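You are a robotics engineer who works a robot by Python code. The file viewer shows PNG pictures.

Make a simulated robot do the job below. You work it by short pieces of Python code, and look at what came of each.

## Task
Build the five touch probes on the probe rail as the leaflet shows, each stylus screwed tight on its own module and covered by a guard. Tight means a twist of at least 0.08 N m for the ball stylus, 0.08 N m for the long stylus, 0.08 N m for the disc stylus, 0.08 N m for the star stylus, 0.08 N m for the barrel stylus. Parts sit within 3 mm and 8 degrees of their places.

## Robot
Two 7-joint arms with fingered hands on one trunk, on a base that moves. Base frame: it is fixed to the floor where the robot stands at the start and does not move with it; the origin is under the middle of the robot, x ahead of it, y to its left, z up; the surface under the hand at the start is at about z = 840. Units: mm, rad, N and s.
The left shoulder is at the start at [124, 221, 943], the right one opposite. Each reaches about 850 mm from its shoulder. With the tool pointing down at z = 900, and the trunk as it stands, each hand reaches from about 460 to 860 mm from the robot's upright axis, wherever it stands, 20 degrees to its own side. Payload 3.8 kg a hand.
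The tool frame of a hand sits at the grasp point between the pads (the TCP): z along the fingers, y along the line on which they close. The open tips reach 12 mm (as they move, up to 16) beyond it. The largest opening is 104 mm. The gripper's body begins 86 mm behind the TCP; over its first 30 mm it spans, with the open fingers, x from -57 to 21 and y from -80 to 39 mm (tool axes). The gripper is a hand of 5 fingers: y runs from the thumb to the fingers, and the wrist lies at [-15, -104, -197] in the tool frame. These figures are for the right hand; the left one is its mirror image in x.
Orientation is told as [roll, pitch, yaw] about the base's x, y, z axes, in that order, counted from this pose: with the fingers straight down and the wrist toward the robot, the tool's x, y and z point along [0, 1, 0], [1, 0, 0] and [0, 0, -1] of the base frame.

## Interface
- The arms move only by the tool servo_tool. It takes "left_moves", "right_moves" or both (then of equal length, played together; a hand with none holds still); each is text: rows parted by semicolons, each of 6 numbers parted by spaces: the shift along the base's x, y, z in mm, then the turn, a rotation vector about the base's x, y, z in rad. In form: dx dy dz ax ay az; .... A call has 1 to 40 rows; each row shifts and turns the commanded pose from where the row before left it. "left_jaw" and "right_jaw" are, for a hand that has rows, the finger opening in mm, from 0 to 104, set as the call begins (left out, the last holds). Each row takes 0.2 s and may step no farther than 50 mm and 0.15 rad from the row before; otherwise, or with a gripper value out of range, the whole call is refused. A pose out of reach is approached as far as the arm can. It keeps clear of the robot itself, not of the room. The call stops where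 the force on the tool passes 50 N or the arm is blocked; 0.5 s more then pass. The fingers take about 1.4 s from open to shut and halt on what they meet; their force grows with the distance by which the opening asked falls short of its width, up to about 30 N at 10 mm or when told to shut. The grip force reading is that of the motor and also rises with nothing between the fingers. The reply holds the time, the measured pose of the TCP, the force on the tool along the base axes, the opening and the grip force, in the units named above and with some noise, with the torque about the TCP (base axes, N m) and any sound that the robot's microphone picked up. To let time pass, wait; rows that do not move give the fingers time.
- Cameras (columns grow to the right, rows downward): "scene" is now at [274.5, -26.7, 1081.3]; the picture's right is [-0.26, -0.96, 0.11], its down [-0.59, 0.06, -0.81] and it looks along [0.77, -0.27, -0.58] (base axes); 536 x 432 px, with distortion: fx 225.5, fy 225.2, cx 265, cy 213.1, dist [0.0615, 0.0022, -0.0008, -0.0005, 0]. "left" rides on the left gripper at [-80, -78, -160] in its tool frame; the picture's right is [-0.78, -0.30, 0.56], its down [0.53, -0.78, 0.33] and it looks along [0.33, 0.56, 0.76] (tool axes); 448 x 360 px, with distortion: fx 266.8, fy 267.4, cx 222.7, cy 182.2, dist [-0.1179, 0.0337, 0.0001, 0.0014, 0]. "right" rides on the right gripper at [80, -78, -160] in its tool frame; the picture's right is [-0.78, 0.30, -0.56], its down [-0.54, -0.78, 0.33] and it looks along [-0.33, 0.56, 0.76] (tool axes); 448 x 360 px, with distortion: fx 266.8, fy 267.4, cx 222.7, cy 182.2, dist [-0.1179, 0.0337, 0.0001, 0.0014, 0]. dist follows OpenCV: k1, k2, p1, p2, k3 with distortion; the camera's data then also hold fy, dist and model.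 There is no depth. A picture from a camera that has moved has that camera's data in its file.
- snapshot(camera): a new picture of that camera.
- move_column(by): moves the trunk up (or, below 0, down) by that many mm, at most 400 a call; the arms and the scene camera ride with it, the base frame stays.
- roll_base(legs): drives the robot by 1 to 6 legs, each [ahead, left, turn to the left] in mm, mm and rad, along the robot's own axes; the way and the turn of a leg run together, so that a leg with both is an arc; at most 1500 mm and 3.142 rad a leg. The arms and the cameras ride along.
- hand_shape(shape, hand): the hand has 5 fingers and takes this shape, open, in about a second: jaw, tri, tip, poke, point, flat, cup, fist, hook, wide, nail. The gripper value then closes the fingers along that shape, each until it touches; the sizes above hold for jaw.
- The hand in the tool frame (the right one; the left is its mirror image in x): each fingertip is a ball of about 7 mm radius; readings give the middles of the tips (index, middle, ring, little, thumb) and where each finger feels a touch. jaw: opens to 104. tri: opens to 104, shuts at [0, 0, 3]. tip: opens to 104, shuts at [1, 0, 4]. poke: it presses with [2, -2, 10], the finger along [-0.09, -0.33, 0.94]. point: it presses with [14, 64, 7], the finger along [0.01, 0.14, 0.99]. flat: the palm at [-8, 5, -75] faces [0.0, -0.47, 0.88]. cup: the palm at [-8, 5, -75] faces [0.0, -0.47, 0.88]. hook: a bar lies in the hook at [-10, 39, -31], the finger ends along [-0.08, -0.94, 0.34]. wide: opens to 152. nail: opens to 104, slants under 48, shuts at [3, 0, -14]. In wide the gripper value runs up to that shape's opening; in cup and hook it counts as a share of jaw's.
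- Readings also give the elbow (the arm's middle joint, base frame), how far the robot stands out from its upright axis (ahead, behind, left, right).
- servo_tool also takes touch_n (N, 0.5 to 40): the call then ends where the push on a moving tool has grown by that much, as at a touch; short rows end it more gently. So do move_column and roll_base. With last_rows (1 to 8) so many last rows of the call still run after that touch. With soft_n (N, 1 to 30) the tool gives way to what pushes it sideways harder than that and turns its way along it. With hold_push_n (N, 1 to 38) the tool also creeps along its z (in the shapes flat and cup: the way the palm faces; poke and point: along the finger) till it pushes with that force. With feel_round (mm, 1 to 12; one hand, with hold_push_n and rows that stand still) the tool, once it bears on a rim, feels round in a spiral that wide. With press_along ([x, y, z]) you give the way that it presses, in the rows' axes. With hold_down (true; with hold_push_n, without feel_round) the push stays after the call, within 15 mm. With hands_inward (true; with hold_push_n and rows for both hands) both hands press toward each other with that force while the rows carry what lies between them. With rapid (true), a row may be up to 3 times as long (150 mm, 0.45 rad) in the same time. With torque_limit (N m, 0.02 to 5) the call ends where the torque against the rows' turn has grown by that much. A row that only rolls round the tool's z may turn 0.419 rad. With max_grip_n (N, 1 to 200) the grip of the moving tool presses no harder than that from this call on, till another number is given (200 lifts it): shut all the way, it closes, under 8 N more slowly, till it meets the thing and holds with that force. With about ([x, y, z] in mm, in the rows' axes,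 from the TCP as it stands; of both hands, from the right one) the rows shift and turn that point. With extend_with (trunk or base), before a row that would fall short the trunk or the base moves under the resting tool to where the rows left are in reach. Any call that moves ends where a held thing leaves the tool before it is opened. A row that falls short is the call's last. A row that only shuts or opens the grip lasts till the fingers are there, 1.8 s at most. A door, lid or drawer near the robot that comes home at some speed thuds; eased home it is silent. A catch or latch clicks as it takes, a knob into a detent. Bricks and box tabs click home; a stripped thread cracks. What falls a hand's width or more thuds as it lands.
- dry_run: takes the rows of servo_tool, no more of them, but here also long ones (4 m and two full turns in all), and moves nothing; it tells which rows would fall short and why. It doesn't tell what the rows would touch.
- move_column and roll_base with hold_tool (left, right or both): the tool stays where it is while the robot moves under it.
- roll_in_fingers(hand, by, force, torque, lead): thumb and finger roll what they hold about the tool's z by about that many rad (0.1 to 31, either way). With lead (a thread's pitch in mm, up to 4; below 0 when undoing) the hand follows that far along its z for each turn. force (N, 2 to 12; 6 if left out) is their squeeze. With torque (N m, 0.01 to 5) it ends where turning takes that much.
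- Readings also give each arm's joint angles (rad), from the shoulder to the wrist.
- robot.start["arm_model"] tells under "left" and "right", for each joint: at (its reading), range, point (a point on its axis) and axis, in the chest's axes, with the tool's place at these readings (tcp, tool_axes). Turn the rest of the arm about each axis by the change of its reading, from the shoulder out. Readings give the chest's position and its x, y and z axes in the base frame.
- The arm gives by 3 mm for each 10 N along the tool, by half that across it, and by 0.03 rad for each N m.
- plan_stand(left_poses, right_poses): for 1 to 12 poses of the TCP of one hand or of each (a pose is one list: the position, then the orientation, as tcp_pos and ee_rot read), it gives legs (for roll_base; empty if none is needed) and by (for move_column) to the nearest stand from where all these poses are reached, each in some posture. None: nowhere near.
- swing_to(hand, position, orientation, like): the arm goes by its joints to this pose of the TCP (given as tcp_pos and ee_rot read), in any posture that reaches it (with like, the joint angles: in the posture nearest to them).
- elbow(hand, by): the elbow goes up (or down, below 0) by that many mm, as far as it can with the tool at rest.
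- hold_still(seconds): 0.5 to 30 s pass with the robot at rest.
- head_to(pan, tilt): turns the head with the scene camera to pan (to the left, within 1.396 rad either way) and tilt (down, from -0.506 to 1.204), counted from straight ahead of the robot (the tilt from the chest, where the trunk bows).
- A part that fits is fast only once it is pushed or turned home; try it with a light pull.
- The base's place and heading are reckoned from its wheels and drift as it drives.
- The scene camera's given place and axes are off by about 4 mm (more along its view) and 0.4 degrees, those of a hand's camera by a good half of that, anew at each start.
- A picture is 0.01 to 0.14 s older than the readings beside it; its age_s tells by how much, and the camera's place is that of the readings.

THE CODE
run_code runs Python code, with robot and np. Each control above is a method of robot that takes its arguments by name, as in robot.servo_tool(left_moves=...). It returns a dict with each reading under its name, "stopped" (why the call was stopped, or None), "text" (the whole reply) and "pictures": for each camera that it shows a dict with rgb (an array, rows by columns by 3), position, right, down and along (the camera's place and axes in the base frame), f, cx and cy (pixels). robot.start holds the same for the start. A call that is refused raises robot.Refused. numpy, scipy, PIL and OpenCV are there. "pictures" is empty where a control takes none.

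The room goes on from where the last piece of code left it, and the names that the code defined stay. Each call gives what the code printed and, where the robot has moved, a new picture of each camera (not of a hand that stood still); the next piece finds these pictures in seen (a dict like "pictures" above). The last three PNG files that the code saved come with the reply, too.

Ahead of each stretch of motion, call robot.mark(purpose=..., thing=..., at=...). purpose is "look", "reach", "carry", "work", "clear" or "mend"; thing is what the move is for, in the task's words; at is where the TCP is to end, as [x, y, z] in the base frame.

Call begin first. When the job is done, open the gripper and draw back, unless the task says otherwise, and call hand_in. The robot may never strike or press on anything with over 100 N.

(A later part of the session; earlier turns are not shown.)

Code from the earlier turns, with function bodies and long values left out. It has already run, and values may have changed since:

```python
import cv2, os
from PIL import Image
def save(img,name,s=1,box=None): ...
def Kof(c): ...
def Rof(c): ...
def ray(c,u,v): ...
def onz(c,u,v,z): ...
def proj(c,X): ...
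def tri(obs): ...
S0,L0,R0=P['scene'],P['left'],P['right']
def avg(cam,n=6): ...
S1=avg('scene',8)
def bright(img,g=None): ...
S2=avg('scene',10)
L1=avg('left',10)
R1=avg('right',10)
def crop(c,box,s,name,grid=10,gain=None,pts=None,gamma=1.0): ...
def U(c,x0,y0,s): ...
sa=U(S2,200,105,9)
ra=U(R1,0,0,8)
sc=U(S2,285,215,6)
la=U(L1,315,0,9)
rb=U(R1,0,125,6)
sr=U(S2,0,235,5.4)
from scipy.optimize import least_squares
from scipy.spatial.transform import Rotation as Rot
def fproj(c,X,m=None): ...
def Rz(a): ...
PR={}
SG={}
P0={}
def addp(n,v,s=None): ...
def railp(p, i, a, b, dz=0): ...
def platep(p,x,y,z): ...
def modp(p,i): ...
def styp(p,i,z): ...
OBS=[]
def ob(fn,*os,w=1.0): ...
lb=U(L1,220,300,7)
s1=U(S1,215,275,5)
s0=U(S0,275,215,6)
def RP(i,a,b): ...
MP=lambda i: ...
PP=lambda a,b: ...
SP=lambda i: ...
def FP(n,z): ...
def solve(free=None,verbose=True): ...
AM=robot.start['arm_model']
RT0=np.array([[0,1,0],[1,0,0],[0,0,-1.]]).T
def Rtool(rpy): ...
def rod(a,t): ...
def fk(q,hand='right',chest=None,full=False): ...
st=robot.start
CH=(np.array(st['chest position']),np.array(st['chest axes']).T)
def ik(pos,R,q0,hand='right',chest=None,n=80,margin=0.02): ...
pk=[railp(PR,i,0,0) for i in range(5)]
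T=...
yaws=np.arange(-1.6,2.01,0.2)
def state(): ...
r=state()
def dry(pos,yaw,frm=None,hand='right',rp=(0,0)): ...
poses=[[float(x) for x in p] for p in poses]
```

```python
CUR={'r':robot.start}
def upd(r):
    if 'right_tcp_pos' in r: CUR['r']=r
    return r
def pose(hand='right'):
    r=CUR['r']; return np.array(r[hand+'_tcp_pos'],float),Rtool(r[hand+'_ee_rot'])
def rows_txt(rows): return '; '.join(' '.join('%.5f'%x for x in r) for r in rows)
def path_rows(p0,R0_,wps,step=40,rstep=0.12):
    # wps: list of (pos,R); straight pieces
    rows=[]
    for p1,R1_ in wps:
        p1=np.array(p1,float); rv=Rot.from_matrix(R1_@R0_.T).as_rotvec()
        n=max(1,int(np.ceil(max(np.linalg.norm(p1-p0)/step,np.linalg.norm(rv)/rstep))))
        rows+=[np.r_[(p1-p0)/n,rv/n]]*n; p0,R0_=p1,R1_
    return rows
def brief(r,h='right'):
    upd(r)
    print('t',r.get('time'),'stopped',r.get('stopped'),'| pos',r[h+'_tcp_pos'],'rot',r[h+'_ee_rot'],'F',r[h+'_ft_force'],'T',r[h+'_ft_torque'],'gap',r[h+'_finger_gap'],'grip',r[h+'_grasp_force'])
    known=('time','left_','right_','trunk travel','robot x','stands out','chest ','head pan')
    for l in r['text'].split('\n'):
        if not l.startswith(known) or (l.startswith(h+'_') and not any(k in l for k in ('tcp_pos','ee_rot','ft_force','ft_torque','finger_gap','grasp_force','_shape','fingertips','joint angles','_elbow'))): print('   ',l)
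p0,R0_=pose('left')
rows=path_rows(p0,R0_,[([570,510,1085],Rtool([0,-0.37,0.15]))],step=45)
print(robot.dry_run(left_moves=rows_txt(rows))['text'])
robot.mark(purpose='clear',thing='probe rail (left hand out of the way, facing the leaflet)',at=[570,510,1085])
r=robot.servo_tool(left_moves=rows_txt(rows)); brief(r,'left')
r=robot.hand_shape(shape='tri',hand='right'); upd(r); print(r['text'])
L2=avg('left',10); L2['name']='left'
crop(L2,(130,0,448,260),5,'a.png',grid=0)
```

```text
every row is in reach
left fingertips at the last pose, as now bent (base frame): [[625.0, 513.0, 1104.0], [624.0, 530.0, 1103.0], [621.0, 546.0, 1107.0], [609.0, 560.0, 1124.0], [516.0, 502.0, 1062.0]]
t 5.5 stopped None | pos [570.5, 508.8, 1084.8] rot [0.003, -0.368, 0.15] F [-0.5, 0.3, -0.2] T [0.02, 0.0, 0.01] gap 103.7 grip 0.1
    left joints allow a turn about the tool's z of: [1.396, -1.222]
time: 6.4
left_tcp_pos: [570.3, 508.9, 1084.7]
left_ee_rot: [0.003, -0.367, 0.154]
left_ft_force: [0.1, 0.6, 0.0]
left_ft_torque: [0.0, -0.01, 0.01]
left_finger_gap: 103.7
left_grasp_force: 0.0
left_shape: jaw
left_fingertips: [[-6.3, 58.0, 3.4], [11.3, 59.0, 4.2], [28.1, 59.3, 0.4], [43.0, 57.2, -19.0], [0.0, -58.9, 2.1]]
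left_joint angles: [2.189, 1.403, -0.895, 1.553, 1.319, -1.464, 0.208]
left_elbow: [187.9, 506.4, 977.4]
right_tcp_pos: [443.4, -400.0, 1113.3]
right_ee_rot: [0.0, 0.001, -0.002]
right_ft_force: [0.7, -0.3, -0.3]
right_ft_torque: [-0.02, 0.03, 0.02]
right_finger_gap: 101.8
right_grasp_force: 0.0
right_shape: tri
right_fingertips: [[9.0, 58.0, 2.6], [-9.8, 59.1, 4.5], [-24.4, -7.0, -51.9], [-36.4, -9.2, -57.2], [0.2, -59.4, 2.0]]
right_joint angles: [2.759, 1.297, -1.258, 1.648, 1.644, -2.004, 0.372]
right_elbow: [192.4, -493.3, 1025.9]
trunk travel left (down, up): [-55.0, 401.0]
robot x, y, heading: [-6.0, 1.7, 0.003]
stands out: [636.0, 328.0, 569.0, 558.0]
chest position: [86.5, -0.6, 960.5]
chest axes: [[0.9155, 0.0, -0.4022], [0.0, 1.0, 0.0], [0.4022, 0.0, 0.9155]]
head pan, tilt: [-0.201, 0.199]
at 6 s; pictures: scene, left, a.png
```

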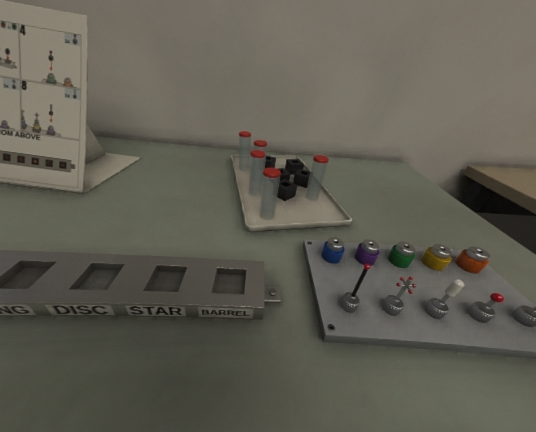

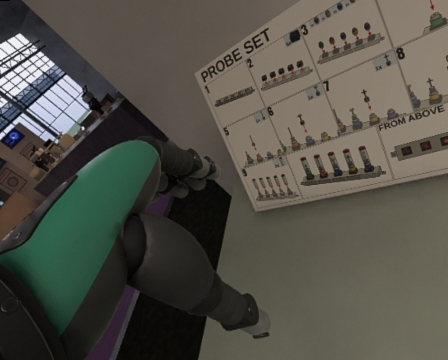

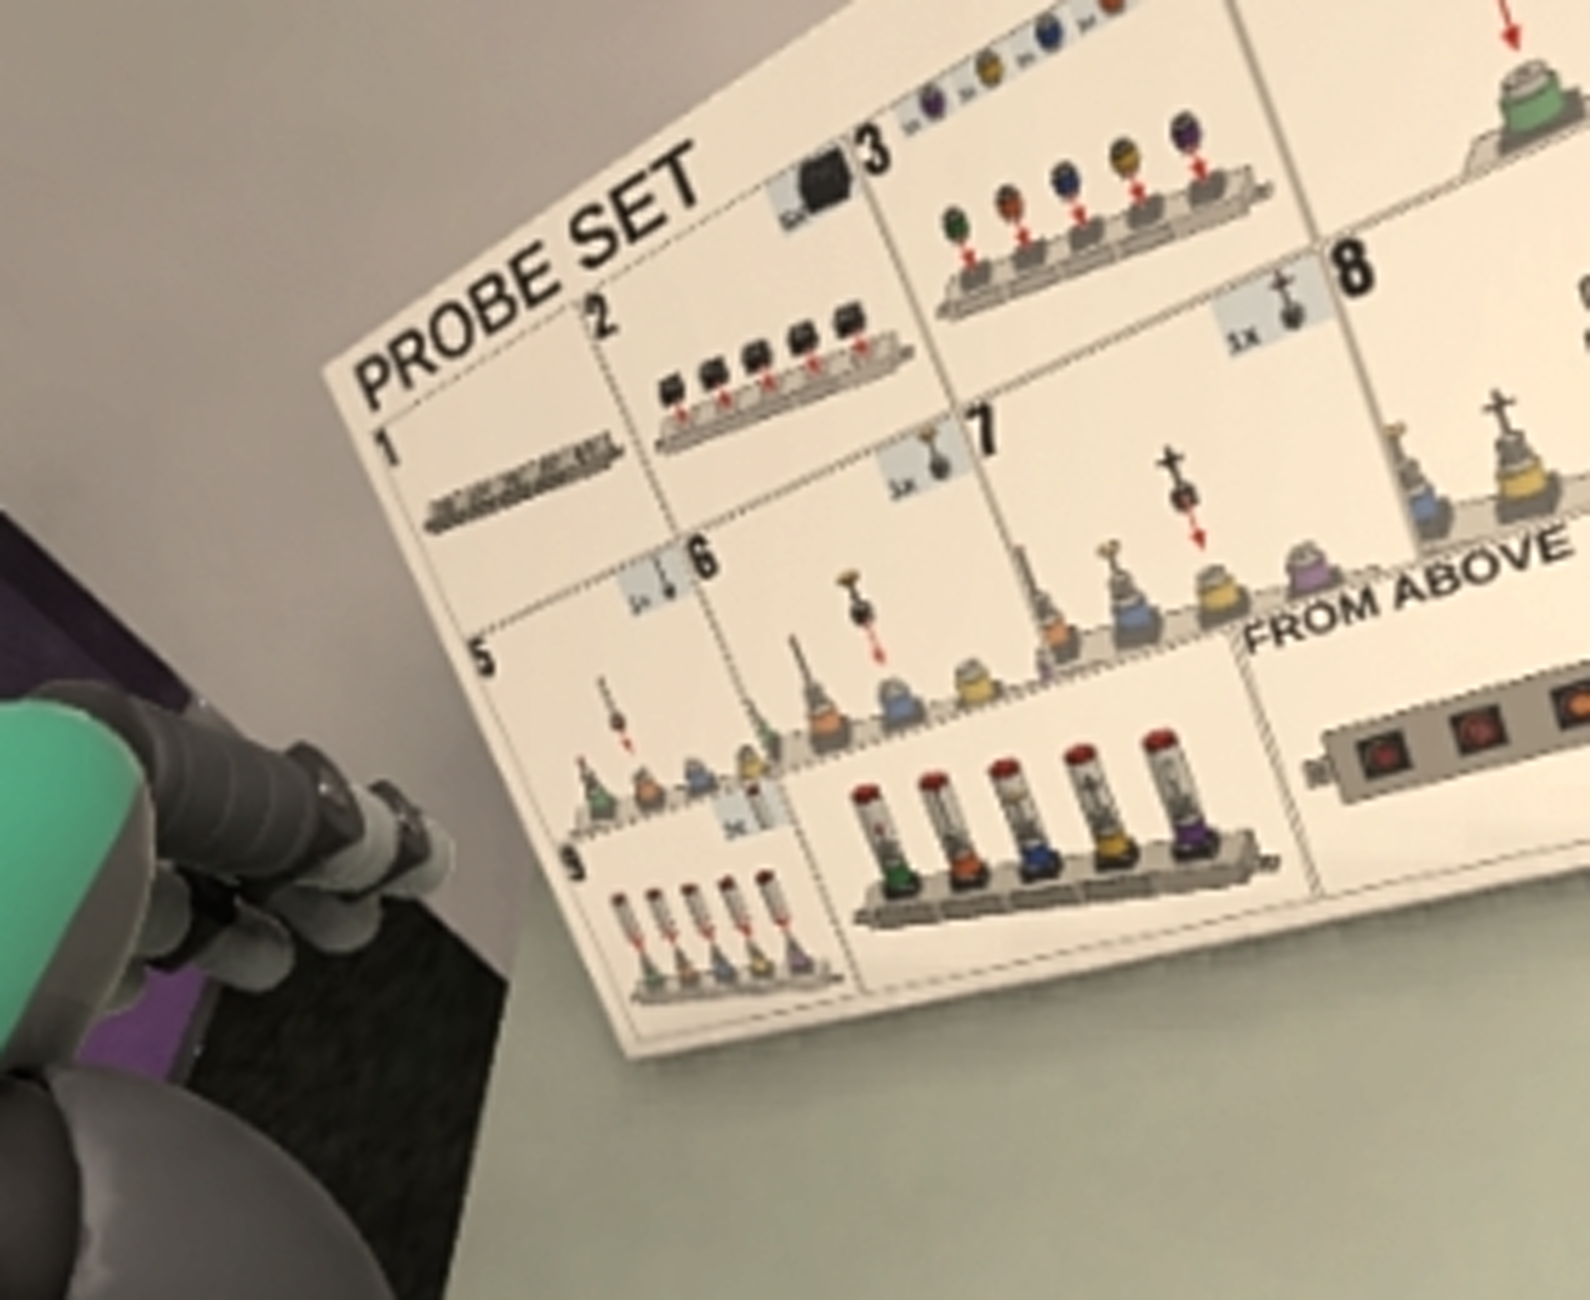

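```python
addp('bs',[36,25])
def blockp(p,n,a,b,low=0):
    return np.r_[p[n],p['zb'][0]-low*p['bs'][1]]+Rz(p['y'+n][0])@np.array([a*p['bs'][0]/2,b*p['bs'][0]/2,0])
for n,y in zip(['b1','b2','b3','b4','b5'],[35,10,54,6,53]): addp('y'+n,[np.radians(y)])
def autocorner(n,o,low):
    best=min([(np.linalg.norm(fproj(o[0],blockp(PR,n,a,b,low),PR[o[0]['name']])[0]-o[1:]),a,b) for a in(1,-1) for b in (1,-1)])
    a,b=best[1:]; ob((lambda p:blockp(p,n,a,b,low)),o,w=.6); return round(best[0],1)
for n,tops,bots in [
 ('b1',[ra(478,441),ra(658,478),ra(652,607),ra(470,575)],[ra(464,655),ra(636,683)]),
 ('b2',[ra(703,303),ra(850,380),ra(648,402),la(1080,554),la(917,713),la(1113,820)],[la(1110,910)]),
 ('b3',[ra(797,137),ra(925,145),ra(982,250),la(567,421),la(789,370)],[ra(828,323),ra(953,323),ra(777,215),la(587,667)]),
 ('b4',[ra(1052,337),ra(1172,416),la(1145,152),la(963,303),la(1140,378)],[ra(1087,558),ra(968,482),la(965,412),la(1130,497)]),
 ('b5',[ra(985,497),ra(1040,617)],[ra(876,700),ra(1010,688)])]:
    print(n,[autocorner(n,o,0) for o in tops],[autocorner(n,o,1) for o in bots])
solve()
R2=avg('right',8); R2['name']='right'
crop(R2,(130,90,448,360),4,'a.png',gamma=.7)
```

```text
b1 [np.float64(0.6), np.float64(0.3), np.float64(0.9), np.float64(0.3)] [np.float64(0.3), np.float64(0.7)]
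b2 [np.float64(0.8), np.float64(0.9), np.float64(1.8), np.float64(1.7), np.float64(0.8), np.float64(0.9)] [np.float64(1.0)]
b3 [np.float64(0.8), np.float64(1.1), np.float64(0.4), np.float64(0.8), np.float64(0.8)] [np.float64(0.4), np.float64(0.7), np.float64(0.9), np.float64(0.7)]
b4 [np.float64(1.0), np.float64(0.7), np.float64(0.6), np.float64(0.3), np.float64(1.0)] [np.float64(0.4), np.float64(0.9), np.float64(0.8), np.float64(0.2)]
b5 [np.float64(0.5), np.float64(1.0)] [np.float64(0.2), np.float64(0.8)]
scene [0.1225, -1.561, -7.5535, -0.0015, 0.0028, -0.0027] +- [0.903, 2.027, 0.779, 0.002, 0.002, 0.001]
left [0.9468, -0.5529, 2.2728, 0.0023, 0.0026, 0.0004] +- [1.299, 1.346, 1.785, 0.002, 0.003, 0.002]
right [-0.3068, -1.2094, 4.472, 0.0016, 0.0019, 0.0012] +- [1.563, 1.311, 1.421, 0.002, 0.003, 0.002]
rail [476.5461, 117.7663, -0.1797, 865.5616, 73.7424, 37.1011] +- [1.45, 1.737, 0.002, 3.414, 0.524, 0.274]
plate [465.7037, -274.5336, -0.1793, 856.6013, 49.7382, 886.0272, -79.9432] +- [1.44, 1.571, 0.002, 3.493, 0.346, 3.287, 0.59]
pl2 [27.1777, -106.5362, 126.2666, -126.4748, 34.4581, -114.5685, 134.3901, -134.5846] +- [0.549, 0.752, 0.881, 0.969, 0.754, 0.825, 0.967, 1.078]
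zg [936.2376] +- [3.065]
zb [872.5953] +- [3.537]
zt [855.4182] +- [3.937]
zs [924.3982, 911.0641, 909.7041, 891.4734, 901.9093] +- [3.023, 3.108, 3.15, 3.234, 3.237]
g1 [604.7942, -104.9414] +- [3.239, 1.474]
g2 [690.8891, -95.1665] +- [2.768, 1.245]
g3 [754.1027, -110.7752] +- [3.289, 1.388]
g4 [817.4807, -84.7217] +- [3.816, 1.472]
g5 [666.9208, -216.5719] +- [2.781, 1.536]
b1 [680.0194, -156.7781] +- [2.808, 1.356]
b2 [742.2583, -159.8838] +- [3.202, 1.421]
b3 [824.1677, -145.523] +- [3.822, 1.493]
b4 [803.6622, -215.2989] +- [3.678, 1.687]
b5 [734.528, -216.6541] +- [3.251, 1.603]
t1 [570.0496, -256.8995] +- [2.651, 2.009]
t2 [890.1637, -251.3418] +- [4.941, 2.393]
t3 [888.4091, -57.8807] +- [5.235, 2.127]
t4 [564.7532, -62.777] +- [3.975, 2.02]
bs [34.8573, 26.0034] +- [0.354, 0.511]
yb1 [0.5908] +- [0.016]
yb2 [0.2251] +- [0.013]
yb3 [0.9628] +- [0.015]
yb4 [0.1115] +- [0.012]
yb5 [0.9377] +- [0.023]
rms 0.16446091367379717 worst [(np.int64(119), array([ 0.45, -0.75])), (np.int64(8), array([-0.59,  0.4 ])), (np.int64(17), array([0.48, 0.03])), (np.int64(4), array([-0.46,  0.04])), (np.int64(23), array([-0.43, -0.13])), (np.int64(10), array([0.42, 0.39]))]
at 6 s; pictures: a.png
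```

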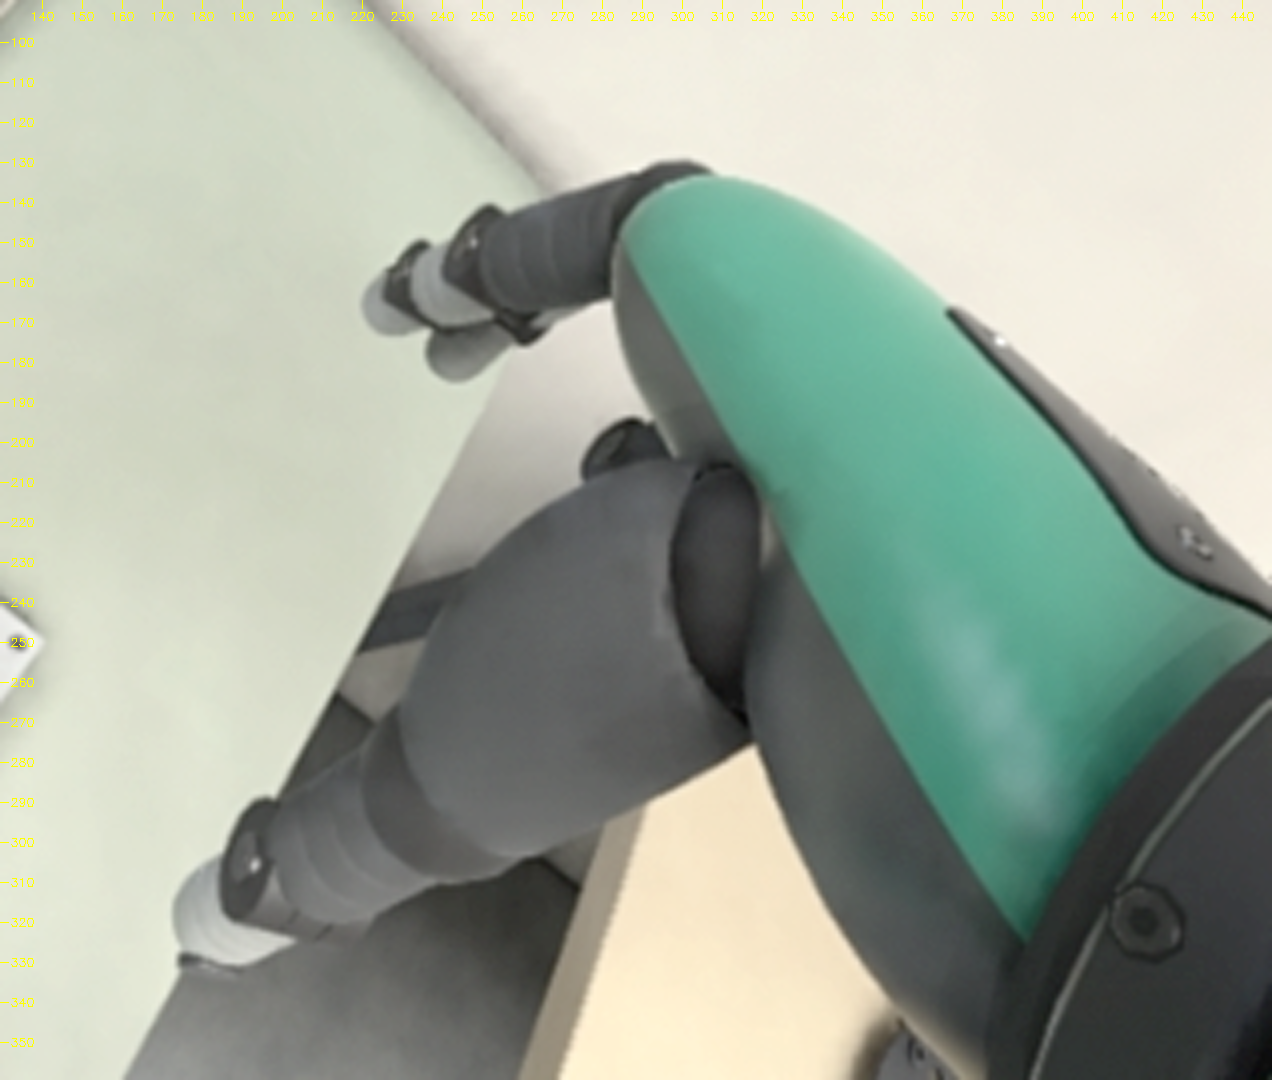

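```python
FOOT=np.array([(24,56),(24,-10),(22,-62),(-14,-62),(-14,-20),(-50,-20),(-58,0),(-58,42),(-22,45),(-20,56)],np.float32)
def totool(d,yaw): # base xy -> tool xy
    return np.array([-np.sin(yaw)*d[0]+np.cos(yaw)*d[1],np.cos(yaw)*d[0]+np.sin(yaw)*d[1]])
def sq(n,p=None):
    p=p or PR
    return np.array([blockp(p,n,a,b)[:2] for a,b in[(1,1),(1,-1),(-1,-1),(-1,1)]],np.float32)
BN=['b1','b2','b3','b4','b5'];GN=['g1','g2','g3','g4','g5']
def clear_tab(BN):
  for n in BN:
    for k in (-2,-1,0,1):
        y=PR['y'+n][0]+k*np.pi/2
        if abs(y)>2.2: continue
        gc={g:round(-cv2.pointPolygonTest(FOOT,tuple(map(float,totool(PR[g]-PR[n],y))),True)-15.5) for g in GN}
        ey=np.array([np.cos(y),np.sin(y)]);ex=np.array([-np.sin(y),np.cos(y)])
        tips=[PR[n]+ex*a+ey*b for a,b in[(9,32),(-10,32),(0,-32)]]
        bc={m:round(min(-cv2.pointPolygonTest(sq(m),tuple(map(float,t)),True)-8 for t in tips)) for m in BN if m!=n}
        print(n,'yaw %.2f'%y,{k:v for k,v in gc.items() if v<25},{k:v for k,v in bc.items() if v<15})
clear_tab(BN)
img=np.full((700,900,3),255,np.uint8)
TT=lambda p:(int((-p[1]+0)*3+20),int((900-p[0])*2.0+10)) 
TT=lambda p:(int((-p[1])*2+150),int((900-p[0])*2))
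for n in BN: cv2.fillPoly(img,[np.array([TT(q) for q in sq(n)])],(40,40,40)); cv2.putText(img,n,TT(PR[n]),0,.5,(255,255,0),1)
for g in GN: cv2.circle(img,TT(PR[g]),30,(220,40,40),-1); cv2.putText(img,g,TT(PR[g]),0,.5,(0,0,0),1)
cv2.polylines(img,[np.array([TT(PR[t]) for t in('t1','t2','t3','t4')])],True,(0,0,0))
Image.fromarray(img).save('a.png')
```

```text
b1 yaw -0.98 {'g1': 15, 'g2': 5, 'g5': -16} {}
b1 yaw 0.59 {'g2': 6, 'g3': 16, 'g5': 9} {'b2': 1}
b1 yaw 2.16 {'g1': 15, 'g2': -14, 'g3': 14, 'g5': 6} {}
b2 yaw -1.35 {'g2': 10, 'g3': -16, 'g5': 13} {'b5': -4}
b2 yaw 0.23 {'g3': 6, 'g5': 19} {'b1': 1}
b2 yaw 1.80 {'g2': 6, 'g3': -15, 'g4': 20} {'b5': 4}
b3 yaw -2.18 {'g3': 4, 'g4': 11} {'b4': 12}
b3 yaw -0.61 {'g3': 0, 'g4': 8} {}
b3 yaw 0.96 {'g4': 1} {}
b4 yaw -1.46 {} {}
b4 yaw 0.11 {} {'b5': 6}
b4 yaw 1.68 {} {'b3': 13}
b5 yaw -0.63 {'g5': 10} {'b4': 14}
b5 yaw 0.94 {'g5': 16} {'b2': 0}
at 6 s; pictures: a.png
```

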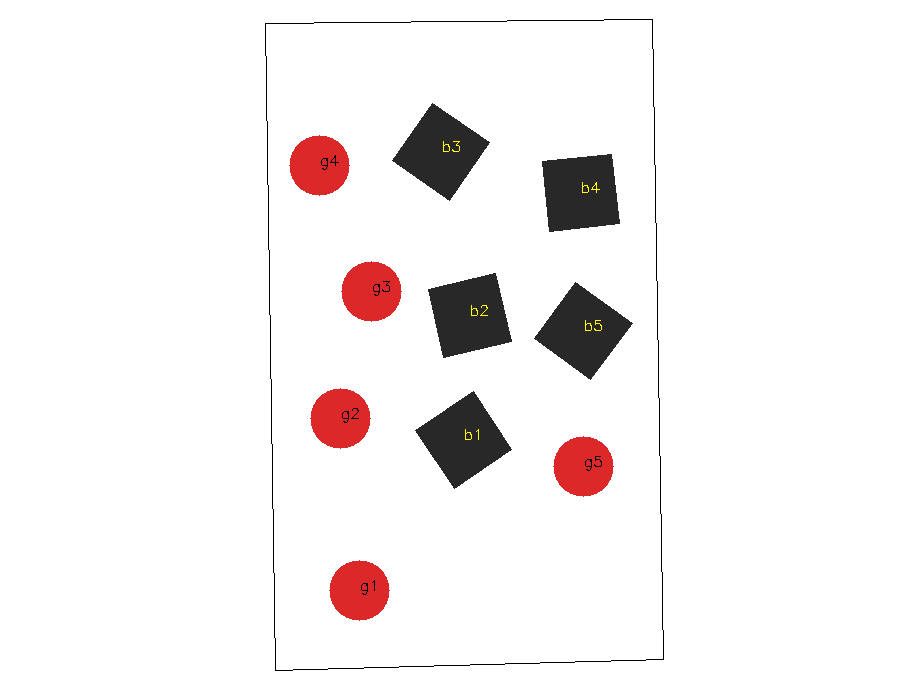

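```python
import time
r=CUR['r']; CH=(np.array(r['chest position']),np.array(r['chest axes']).T)
def rel(pos,yaw,B): # pose as seen with the base moved by B=(dx,dy,dth)
    p=Rz(-B[2])@(np.array(pos,float)-[B[0]-6,B[1]+1.7,0])+[-6,1.7,0]; return p,yaw-B[2]
def reach(pos,yaw,B,margin=0.05):
    p,y=rel(pos,yaw,B)
    for q0 in ([2.0,1.2,-1.0,1.5,1.3,-1.5,0.3],[1.5,0.6,-0.8,1.0,1.0,-1.5,0.6]):
        q,ok=ik(p,Rtool([0,0,y]),q0,chest=CH,n=30,margin=margin)
        if ok: return True
    return False
pk=[railp(PR,i,0,0) for i in range(5)]
def req():
    L=[]
    for n,ys in [('b5',[-0.63]),('b4',[.11]),('b1',[.59]),('b3',[-.61]),('b3',[.96])]:
        L+=[(n+'%.1f'%ys[0],[[*PR[n],868],[*PR[n],975]],ys)]
    L+=[('pk0a',[[*pk[0][:2],880]],[-.18]),('pk0b',[[*pk[0][:2],880]],[1.39]),('pk1a',[[*pk[1][:2],880]],[-.18]),('pk4a',[[*pk[4][:2],880]],[-.18]),('pk4b',[[*pk[4][:2],880]],[1.39])]
    L+=[('g4',[[*PR['g4'],928],[*PR['g4'],1000]],[0.,0.3,-.3]),('pk0h',[[*pk[0][:2],1065]],[.3,.7,1.]),('pk4h',[[*pk[4][:2],1065]],[0,.5,1.])]
    L+=[('m0',[modp(PR,0)-[0,0,15]],[-.18]),('m4',[modp(PR,4)-[0,0,15]],[-.18])]
    L+=[('s0',[styp(PR,0,865)],[-.18,.2,.6]),('s2',[styp(PR,2,865)],[-.18,.2,.6]),('s4',[styp(PR,4,865)],[-.18,.2,.6])]
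    return L
t0=time.time()
for B in [(0,0,0),(30,80,0),(40,130,0),(50,180,0),(0,150,0),(-40,150,0),(20,100,-.18),(40,200,-.18),(-40,0,.2),(0,30,.2),(20,80,.15),(80,150,0)]:
    print(B,[n for n,ps,ys in req() if not any(all(reach(p,y,B) for p in ps) for y in ys)],round(time.time()-t0))
```

```text
(0, 0, 0) ['b3-0.6', 'b31.0', 'pk0a', 'g4', 's0', 's2'] 1
(30, 80, 0) ['b31.0', 'pk4a', 'm0', 's0'] 2
(40, 130, 0) ['b31.0', 'pk4a', 'm0', 's0'] 3
(50, 180, 0) ['b31.0', 'pk4a'] 3
(0, 150, 0) ['b40.1', 'b3-0.6', 'b31.0', 'pk4a', 'g4'] 4
(-40, 150, 0) ['b40.1', 'b3-0.6', 'b31.0', 'g4'] 4
(20, 100, -0.18) ['b40.1', 'b3-0.6', 'b31.0', 'g4'] 5
(40, 200, -0.18) ['b40.1', 'b3-0.6', 'b31.0', 'pk4a', 'g4'] 6
(-40, 0, 0.2) ['b3-0.6', 'b31.0', 'g4', 's0', 's2'] 7
(0, 30, 0.2) ['b31.0', 'pk4a', 'm0', 's0', 's2'] 8
(20, 80, 0.15) ['b31.0', 'pk4a', 'm0', 's0'] 9
(80, 150, 0) ['b31.0', 'pk4a', 'm0', 's0'] 9
at 6 s; pictures: none, as the robot has not moved
```

```python
for B in [(30,160,0),(35,180,0),(40,170,0),(45,160,0),(45,190,0),(40,180,0.05),(40,180,-0.05),(55,200,0),(60,180,0)]:
    print(B,[n for n,ps,ys in req() if not any(all(reach(p,y,B,0.08) for p in ps) for y in ys)])
def dry(pos,yaw,rp=(0,0),hand='right',via=None):
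    p0,R0_=pose(hand); rows=[]
    for p1,R1_ in ([] if via is None else via)+[(pos,Rtool([rp[0],rp[1],yaw]))]:
        rows.append(np.r_[np.array(p1)-p0,Rot.from_matrix(R1_@R0_.T).as_rotvec()]); p0,R0_=np.array(p1),R1_
    return robot.dry_run(**{hand+'_moves':rows_txt(rows)})['text'].split('\n')[0]
B=(45,180,0)
for n,ps,ys in req():
    for y in ys:
        for p_ in ps:
            p,yy=rel(p_,y,B); print(n,y,p_[2],dry(p,yy,via=[([560,-330,1020],Rtool([0,0,0]))])[:230])
```

```text
(30, 160, 0) ['b31.0', 'pk4a', 's0']
(35, 180, 0) ['b31.0', 'pk4a']
(40, 170, 0) ['b31.0', 'pk4a', 's0']
(45, 160, 0) ['b31.0', 'pk4a', 'm0', 's0']
(45, 190, 0) ['b31.0', 'pk4a']
(40, 180, 0.05) ['b31.0', 'pk4a']
(40, 180, -0.05) ['b40.1', 'b3-0.6', 'b31.0', 'pk4a']
(55, 200, 0) ['b31.0', 'pk4a']
(60, 180, 0) ['b31.0', 'pk4a', 'm0', 's0']
b5-0.6 -0.63 868 every row is in reach
b5-0.6 -0.63 975 every row is in reach
b40.1 0.11 868 every row is in reach
b40.1 0.11 975 every row is in reach
b10.6 0.59 868 every row is in reach
b10.6 0.59 975 every row is in reach
b3-0.6 -0.61 868 every row is in reach
b3-0.6 -0.61 975 every row is in reach
b31.0 0.96 868 right hand would fall short: row 2 (row 2: the arm is stretched; short by 26.0 mm and 0.087 rad; no clear posture reaches the last pose from here; it does with the base 100.0 mm ahead and 0.0 to the left; it does with the tool tur
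b31.0 0.96 975 right hand would fall short: row 2 (row 2: the arm is stretched; short by 47.0 mm and 0.209 rad; no clear posture reaches the last pose from here; it does with the base 200.0 mm ahead and 0.0 to the left; with extend_with the robo
pk0a -0.18 880 every row is in reach
pk0b 1.39 880 every row is in reach
pk1a -0.18 880 every row is in reach
pk4a -0.18 880 right hand would fall short: row 2 (row 2: joint 4 at its end (1 is at the shoulder); short by 35.0 mm and 0.017 rad; the last pose is in reach with the trunk moved by -50.0 mm; with extend_with the robot looks for a place from wh
pk4b 1.39 880 every row is in reach
g4 0.0 928 every row is in reach
g4 0.0 1000 every row is in reach
g4 0.3 928 every row is in reach
g4 0.3 1000 every row is in reach
g4 -0.3 928 every row is in reach
g4 -0.3 1000 every row is in reach
pk0h 0.3 1065 every row is in reach
pk0h 0.7 1065 every row is in reach
pk0h 1.0 1065 every row is in reach
pk4h 0 1065 every row is in reach
pk4h 0.5 1065 every row is in reach
pk4h 1.0 1065 every row is in reach
m0 -0.18 871.0271652469377 every row is in reach
m4 -0.18 871.0271652469377 every row is in reach
s0 -0.18 865.0 right hand would fall short: row 2 (row 2: joint 4 at its end (1 is at the shoulder); short by 45.0 mm and 0.035 rad; the last pose is in reach with the trunk moved by 200.0 mm; with extend_with the robot looks for a place from wh
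s0 0.2 865.0 right hand would fall short: row 2 (row 2: joint 4 at its end (1 is at the shoulder); short by 17.0 mm and 0.017 rad; the last pose is in reach with the trunk moved by -50.0 mm; with extend_with the robot looks for a place from wh
s0 0.6 865.0 every row is in reach
s2 -0.18 865.0 every row is in reach
s2 0.2 865.0 every row is in reach
s2 0.6 865.0 every row is in reach
s4 -0.18 865.0 every row is in reach
s4 0.2 865.0 every row is in reach
s4 0.6 865.0 every row is in reach
at 6 s; pictures: scene
```

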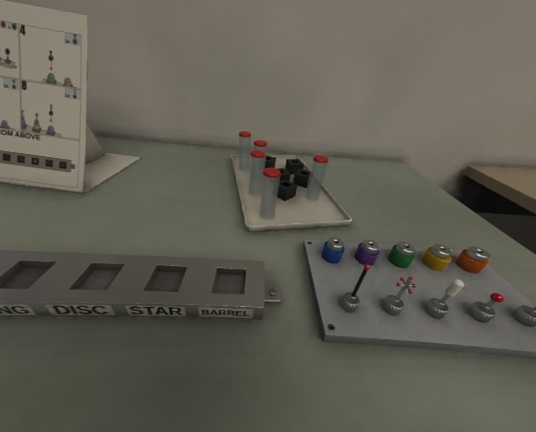

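```python
robot.mark(purpose='reach',thing='stand before the probe rail',at=[490,-210,1113])
r=robot.roll_base(legs=[[47,190,0]]); upd(r); print(r['text'])
r=robot.head_to(pan=-0.62,tilt=0.2); upd(r)
S3=avg('scene',10); S3['name']='scene'; R3=avg('right',10); R3['name']='right'
crop(S3,(0,0,536,432),3,'a.png',grid=20,gamma=.8)
crop(R3,(0,0,448,360),3.5,'b.png',grid=20,gamma=.8)
```

```text
time: 8.3
left_tcp_pos: [616.5, 705.0, 1085.1]
left_ee_rot: [0.001, -0.365, 0.156]
left_ft_force: [-0.1, 0.7, -0.1]
left_ft_torque: [-0.03, 0.01, 0.01]
left_finger_gap: 103.7
left_grasp_force: 0.0
left_shape: jaw
left_fingertips: [[-6.3, 58.0, 3.4], [11.3, 59.0, 4.2], [28.1, 59.3, 0.4], [43.0, 57.2, -19.0], [0.0, -58.9, 2.1]]
left_joint angles: [2.189, 1.403, -0.895, 1.553, 1.319, -1.464, 0.208]
left_elbow: [236.3, 699.5, 977.5]
right_tcp_pos: [492.1, -204.0, 1113.2]
right_ee_rot: [-0.003, 0.002, 0.002]
right_ft_force: [0.5, 0.4, 1.0]
right_ft_torque: [-0.02, -0.02, -0.01]
right_finger_gap: 101.8
right_grasp_force: 0.2
right_shape: tri
right_fingertips: [[9.0, 58.0, 2.6], [-9.8, 59.1, 4.5], [-25.2, -7.1, -55.3], [-35.9, -8.1, -62.1], [-0.7, -60.6, 3.2]]
right_joint angles: [2.759, 1.297, -1.258, 1.648, 1.644, -2.004, 0.372]
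right_elbow: [241.3, -300.9, 1023.1]
trunk travel left (down, up): [-57.0, 399.0]
robot x, y, heading: [46.8, 195.6, 0.002]
stands out: [636.0, 356.0, 570.0, 557.0]
chest position: [135.4, 193.2, 961.2]
chest axes: [[0.9154, 0.0022, -0.4025], [-0.0029, 1.0, -0.0011], [0.4025, 0.0022, 0.9154]]
head pan, tilt: [-0.202, 0.199]
at 10 s; pictures: scene, right, left, a.png, b.png
```

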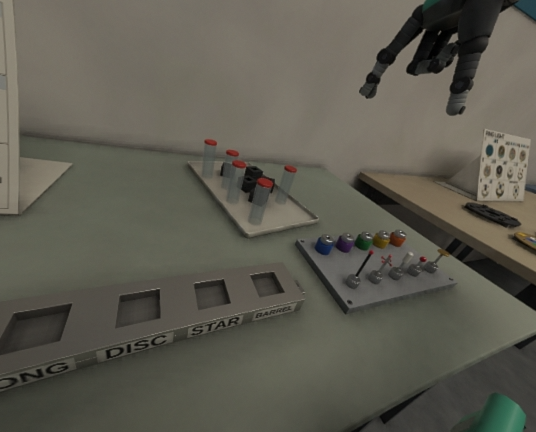

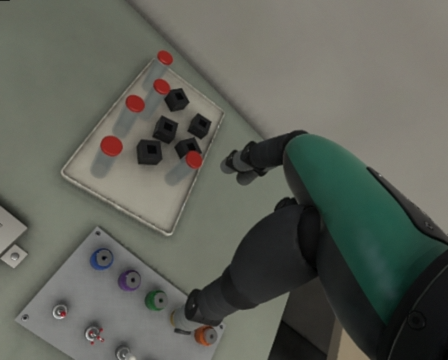

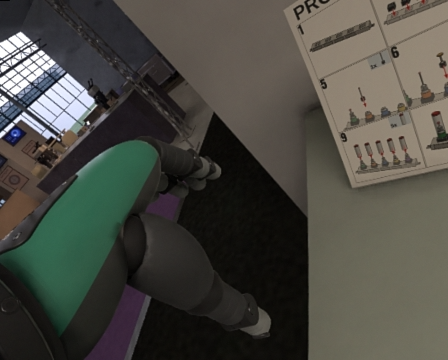

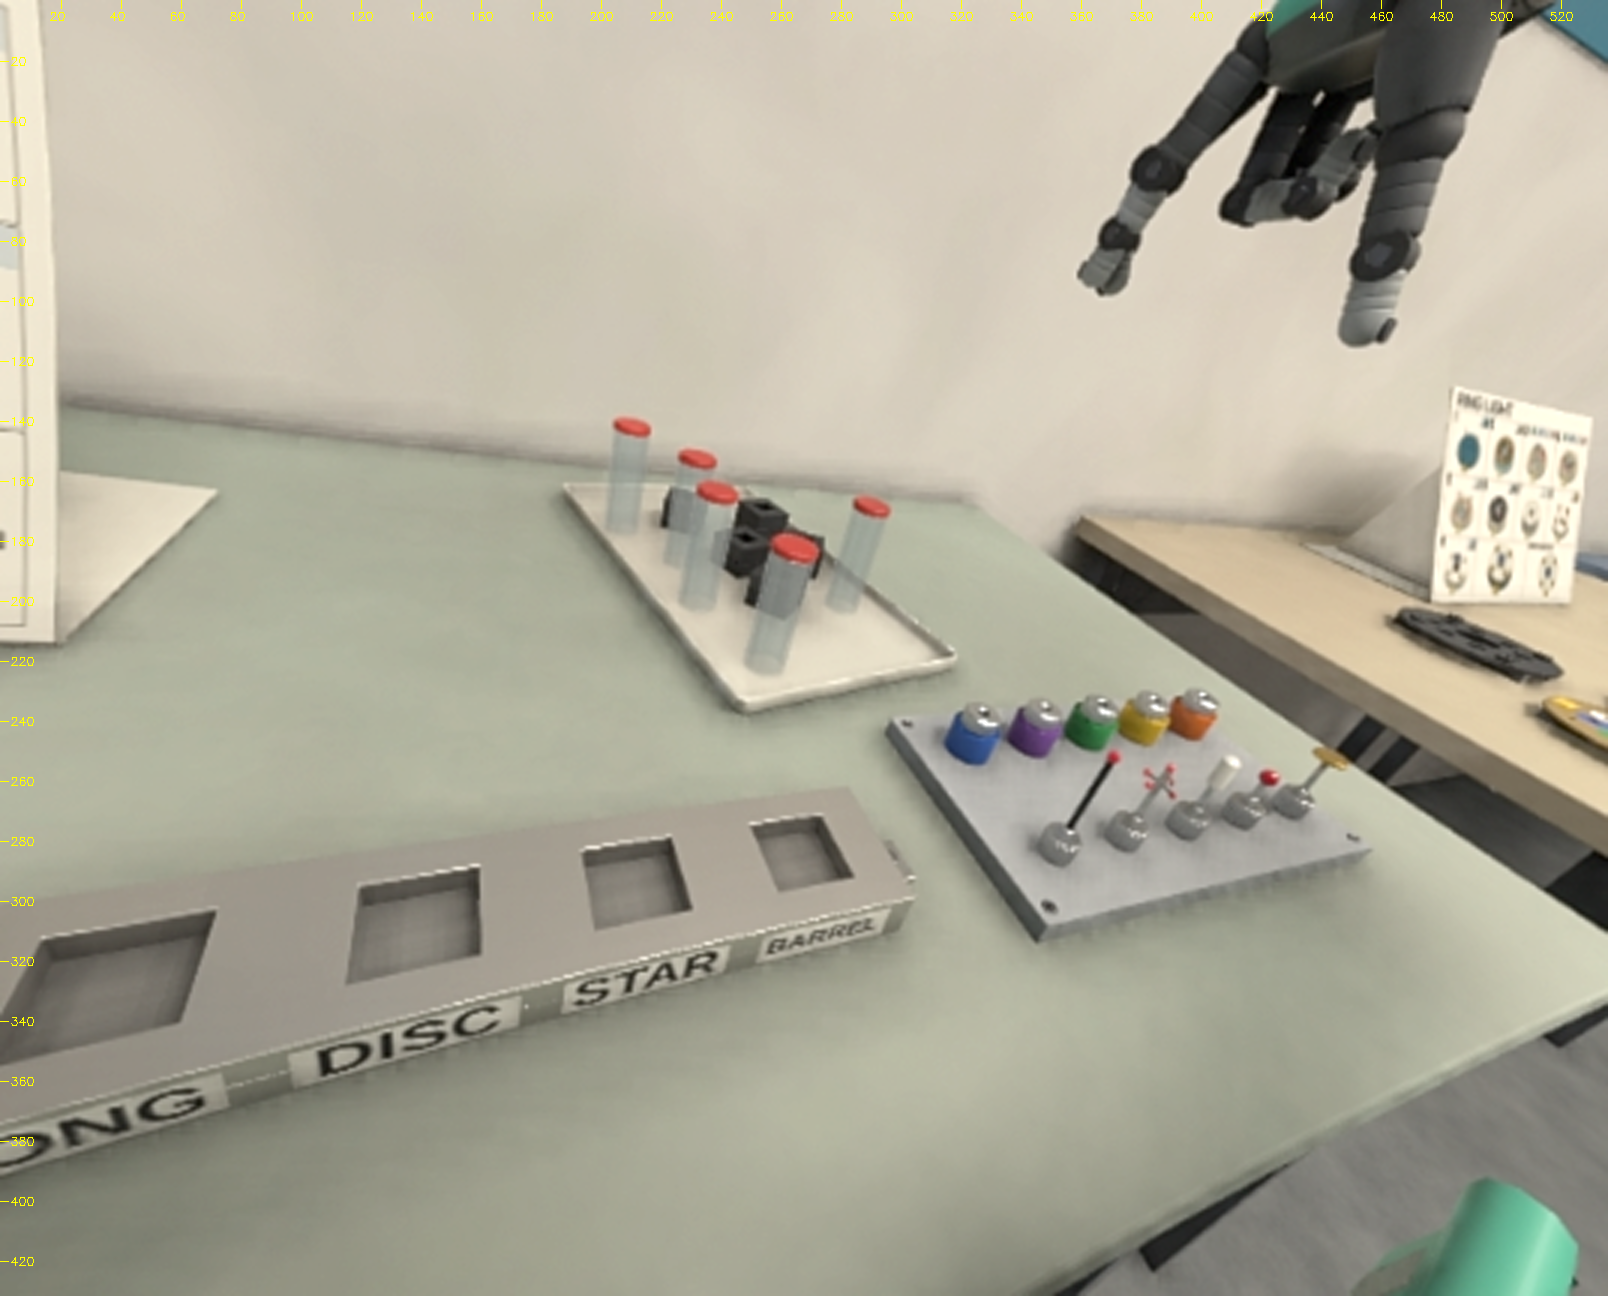

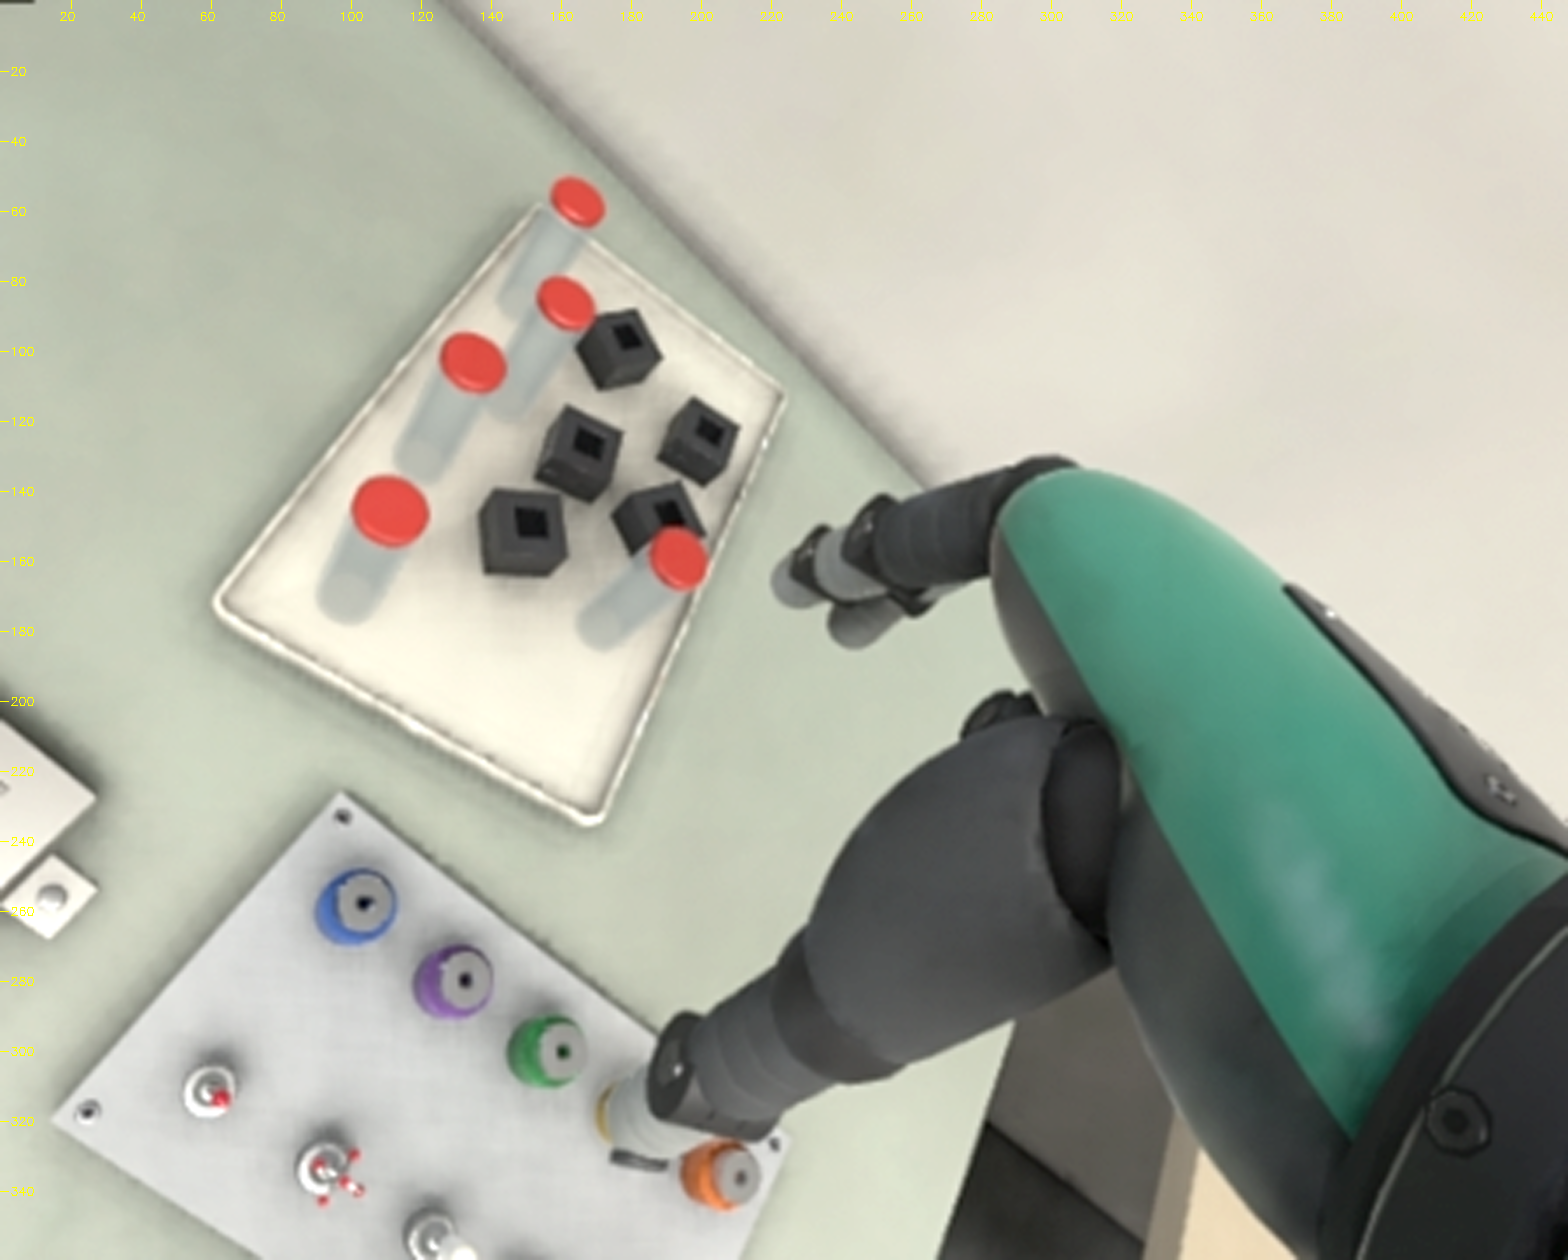

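```python
crop(R3,(95,45,230,190),10,'a.png',gamma=.7)
crop(S3,(0,255,310,365),5.2,'b.png',gamma=.8)
crop(S3,(190,130,465,320),5.8,'c.png',gamma=.8)
```

```text
at 10 s; pictures: a.png, b.png, c.png
```

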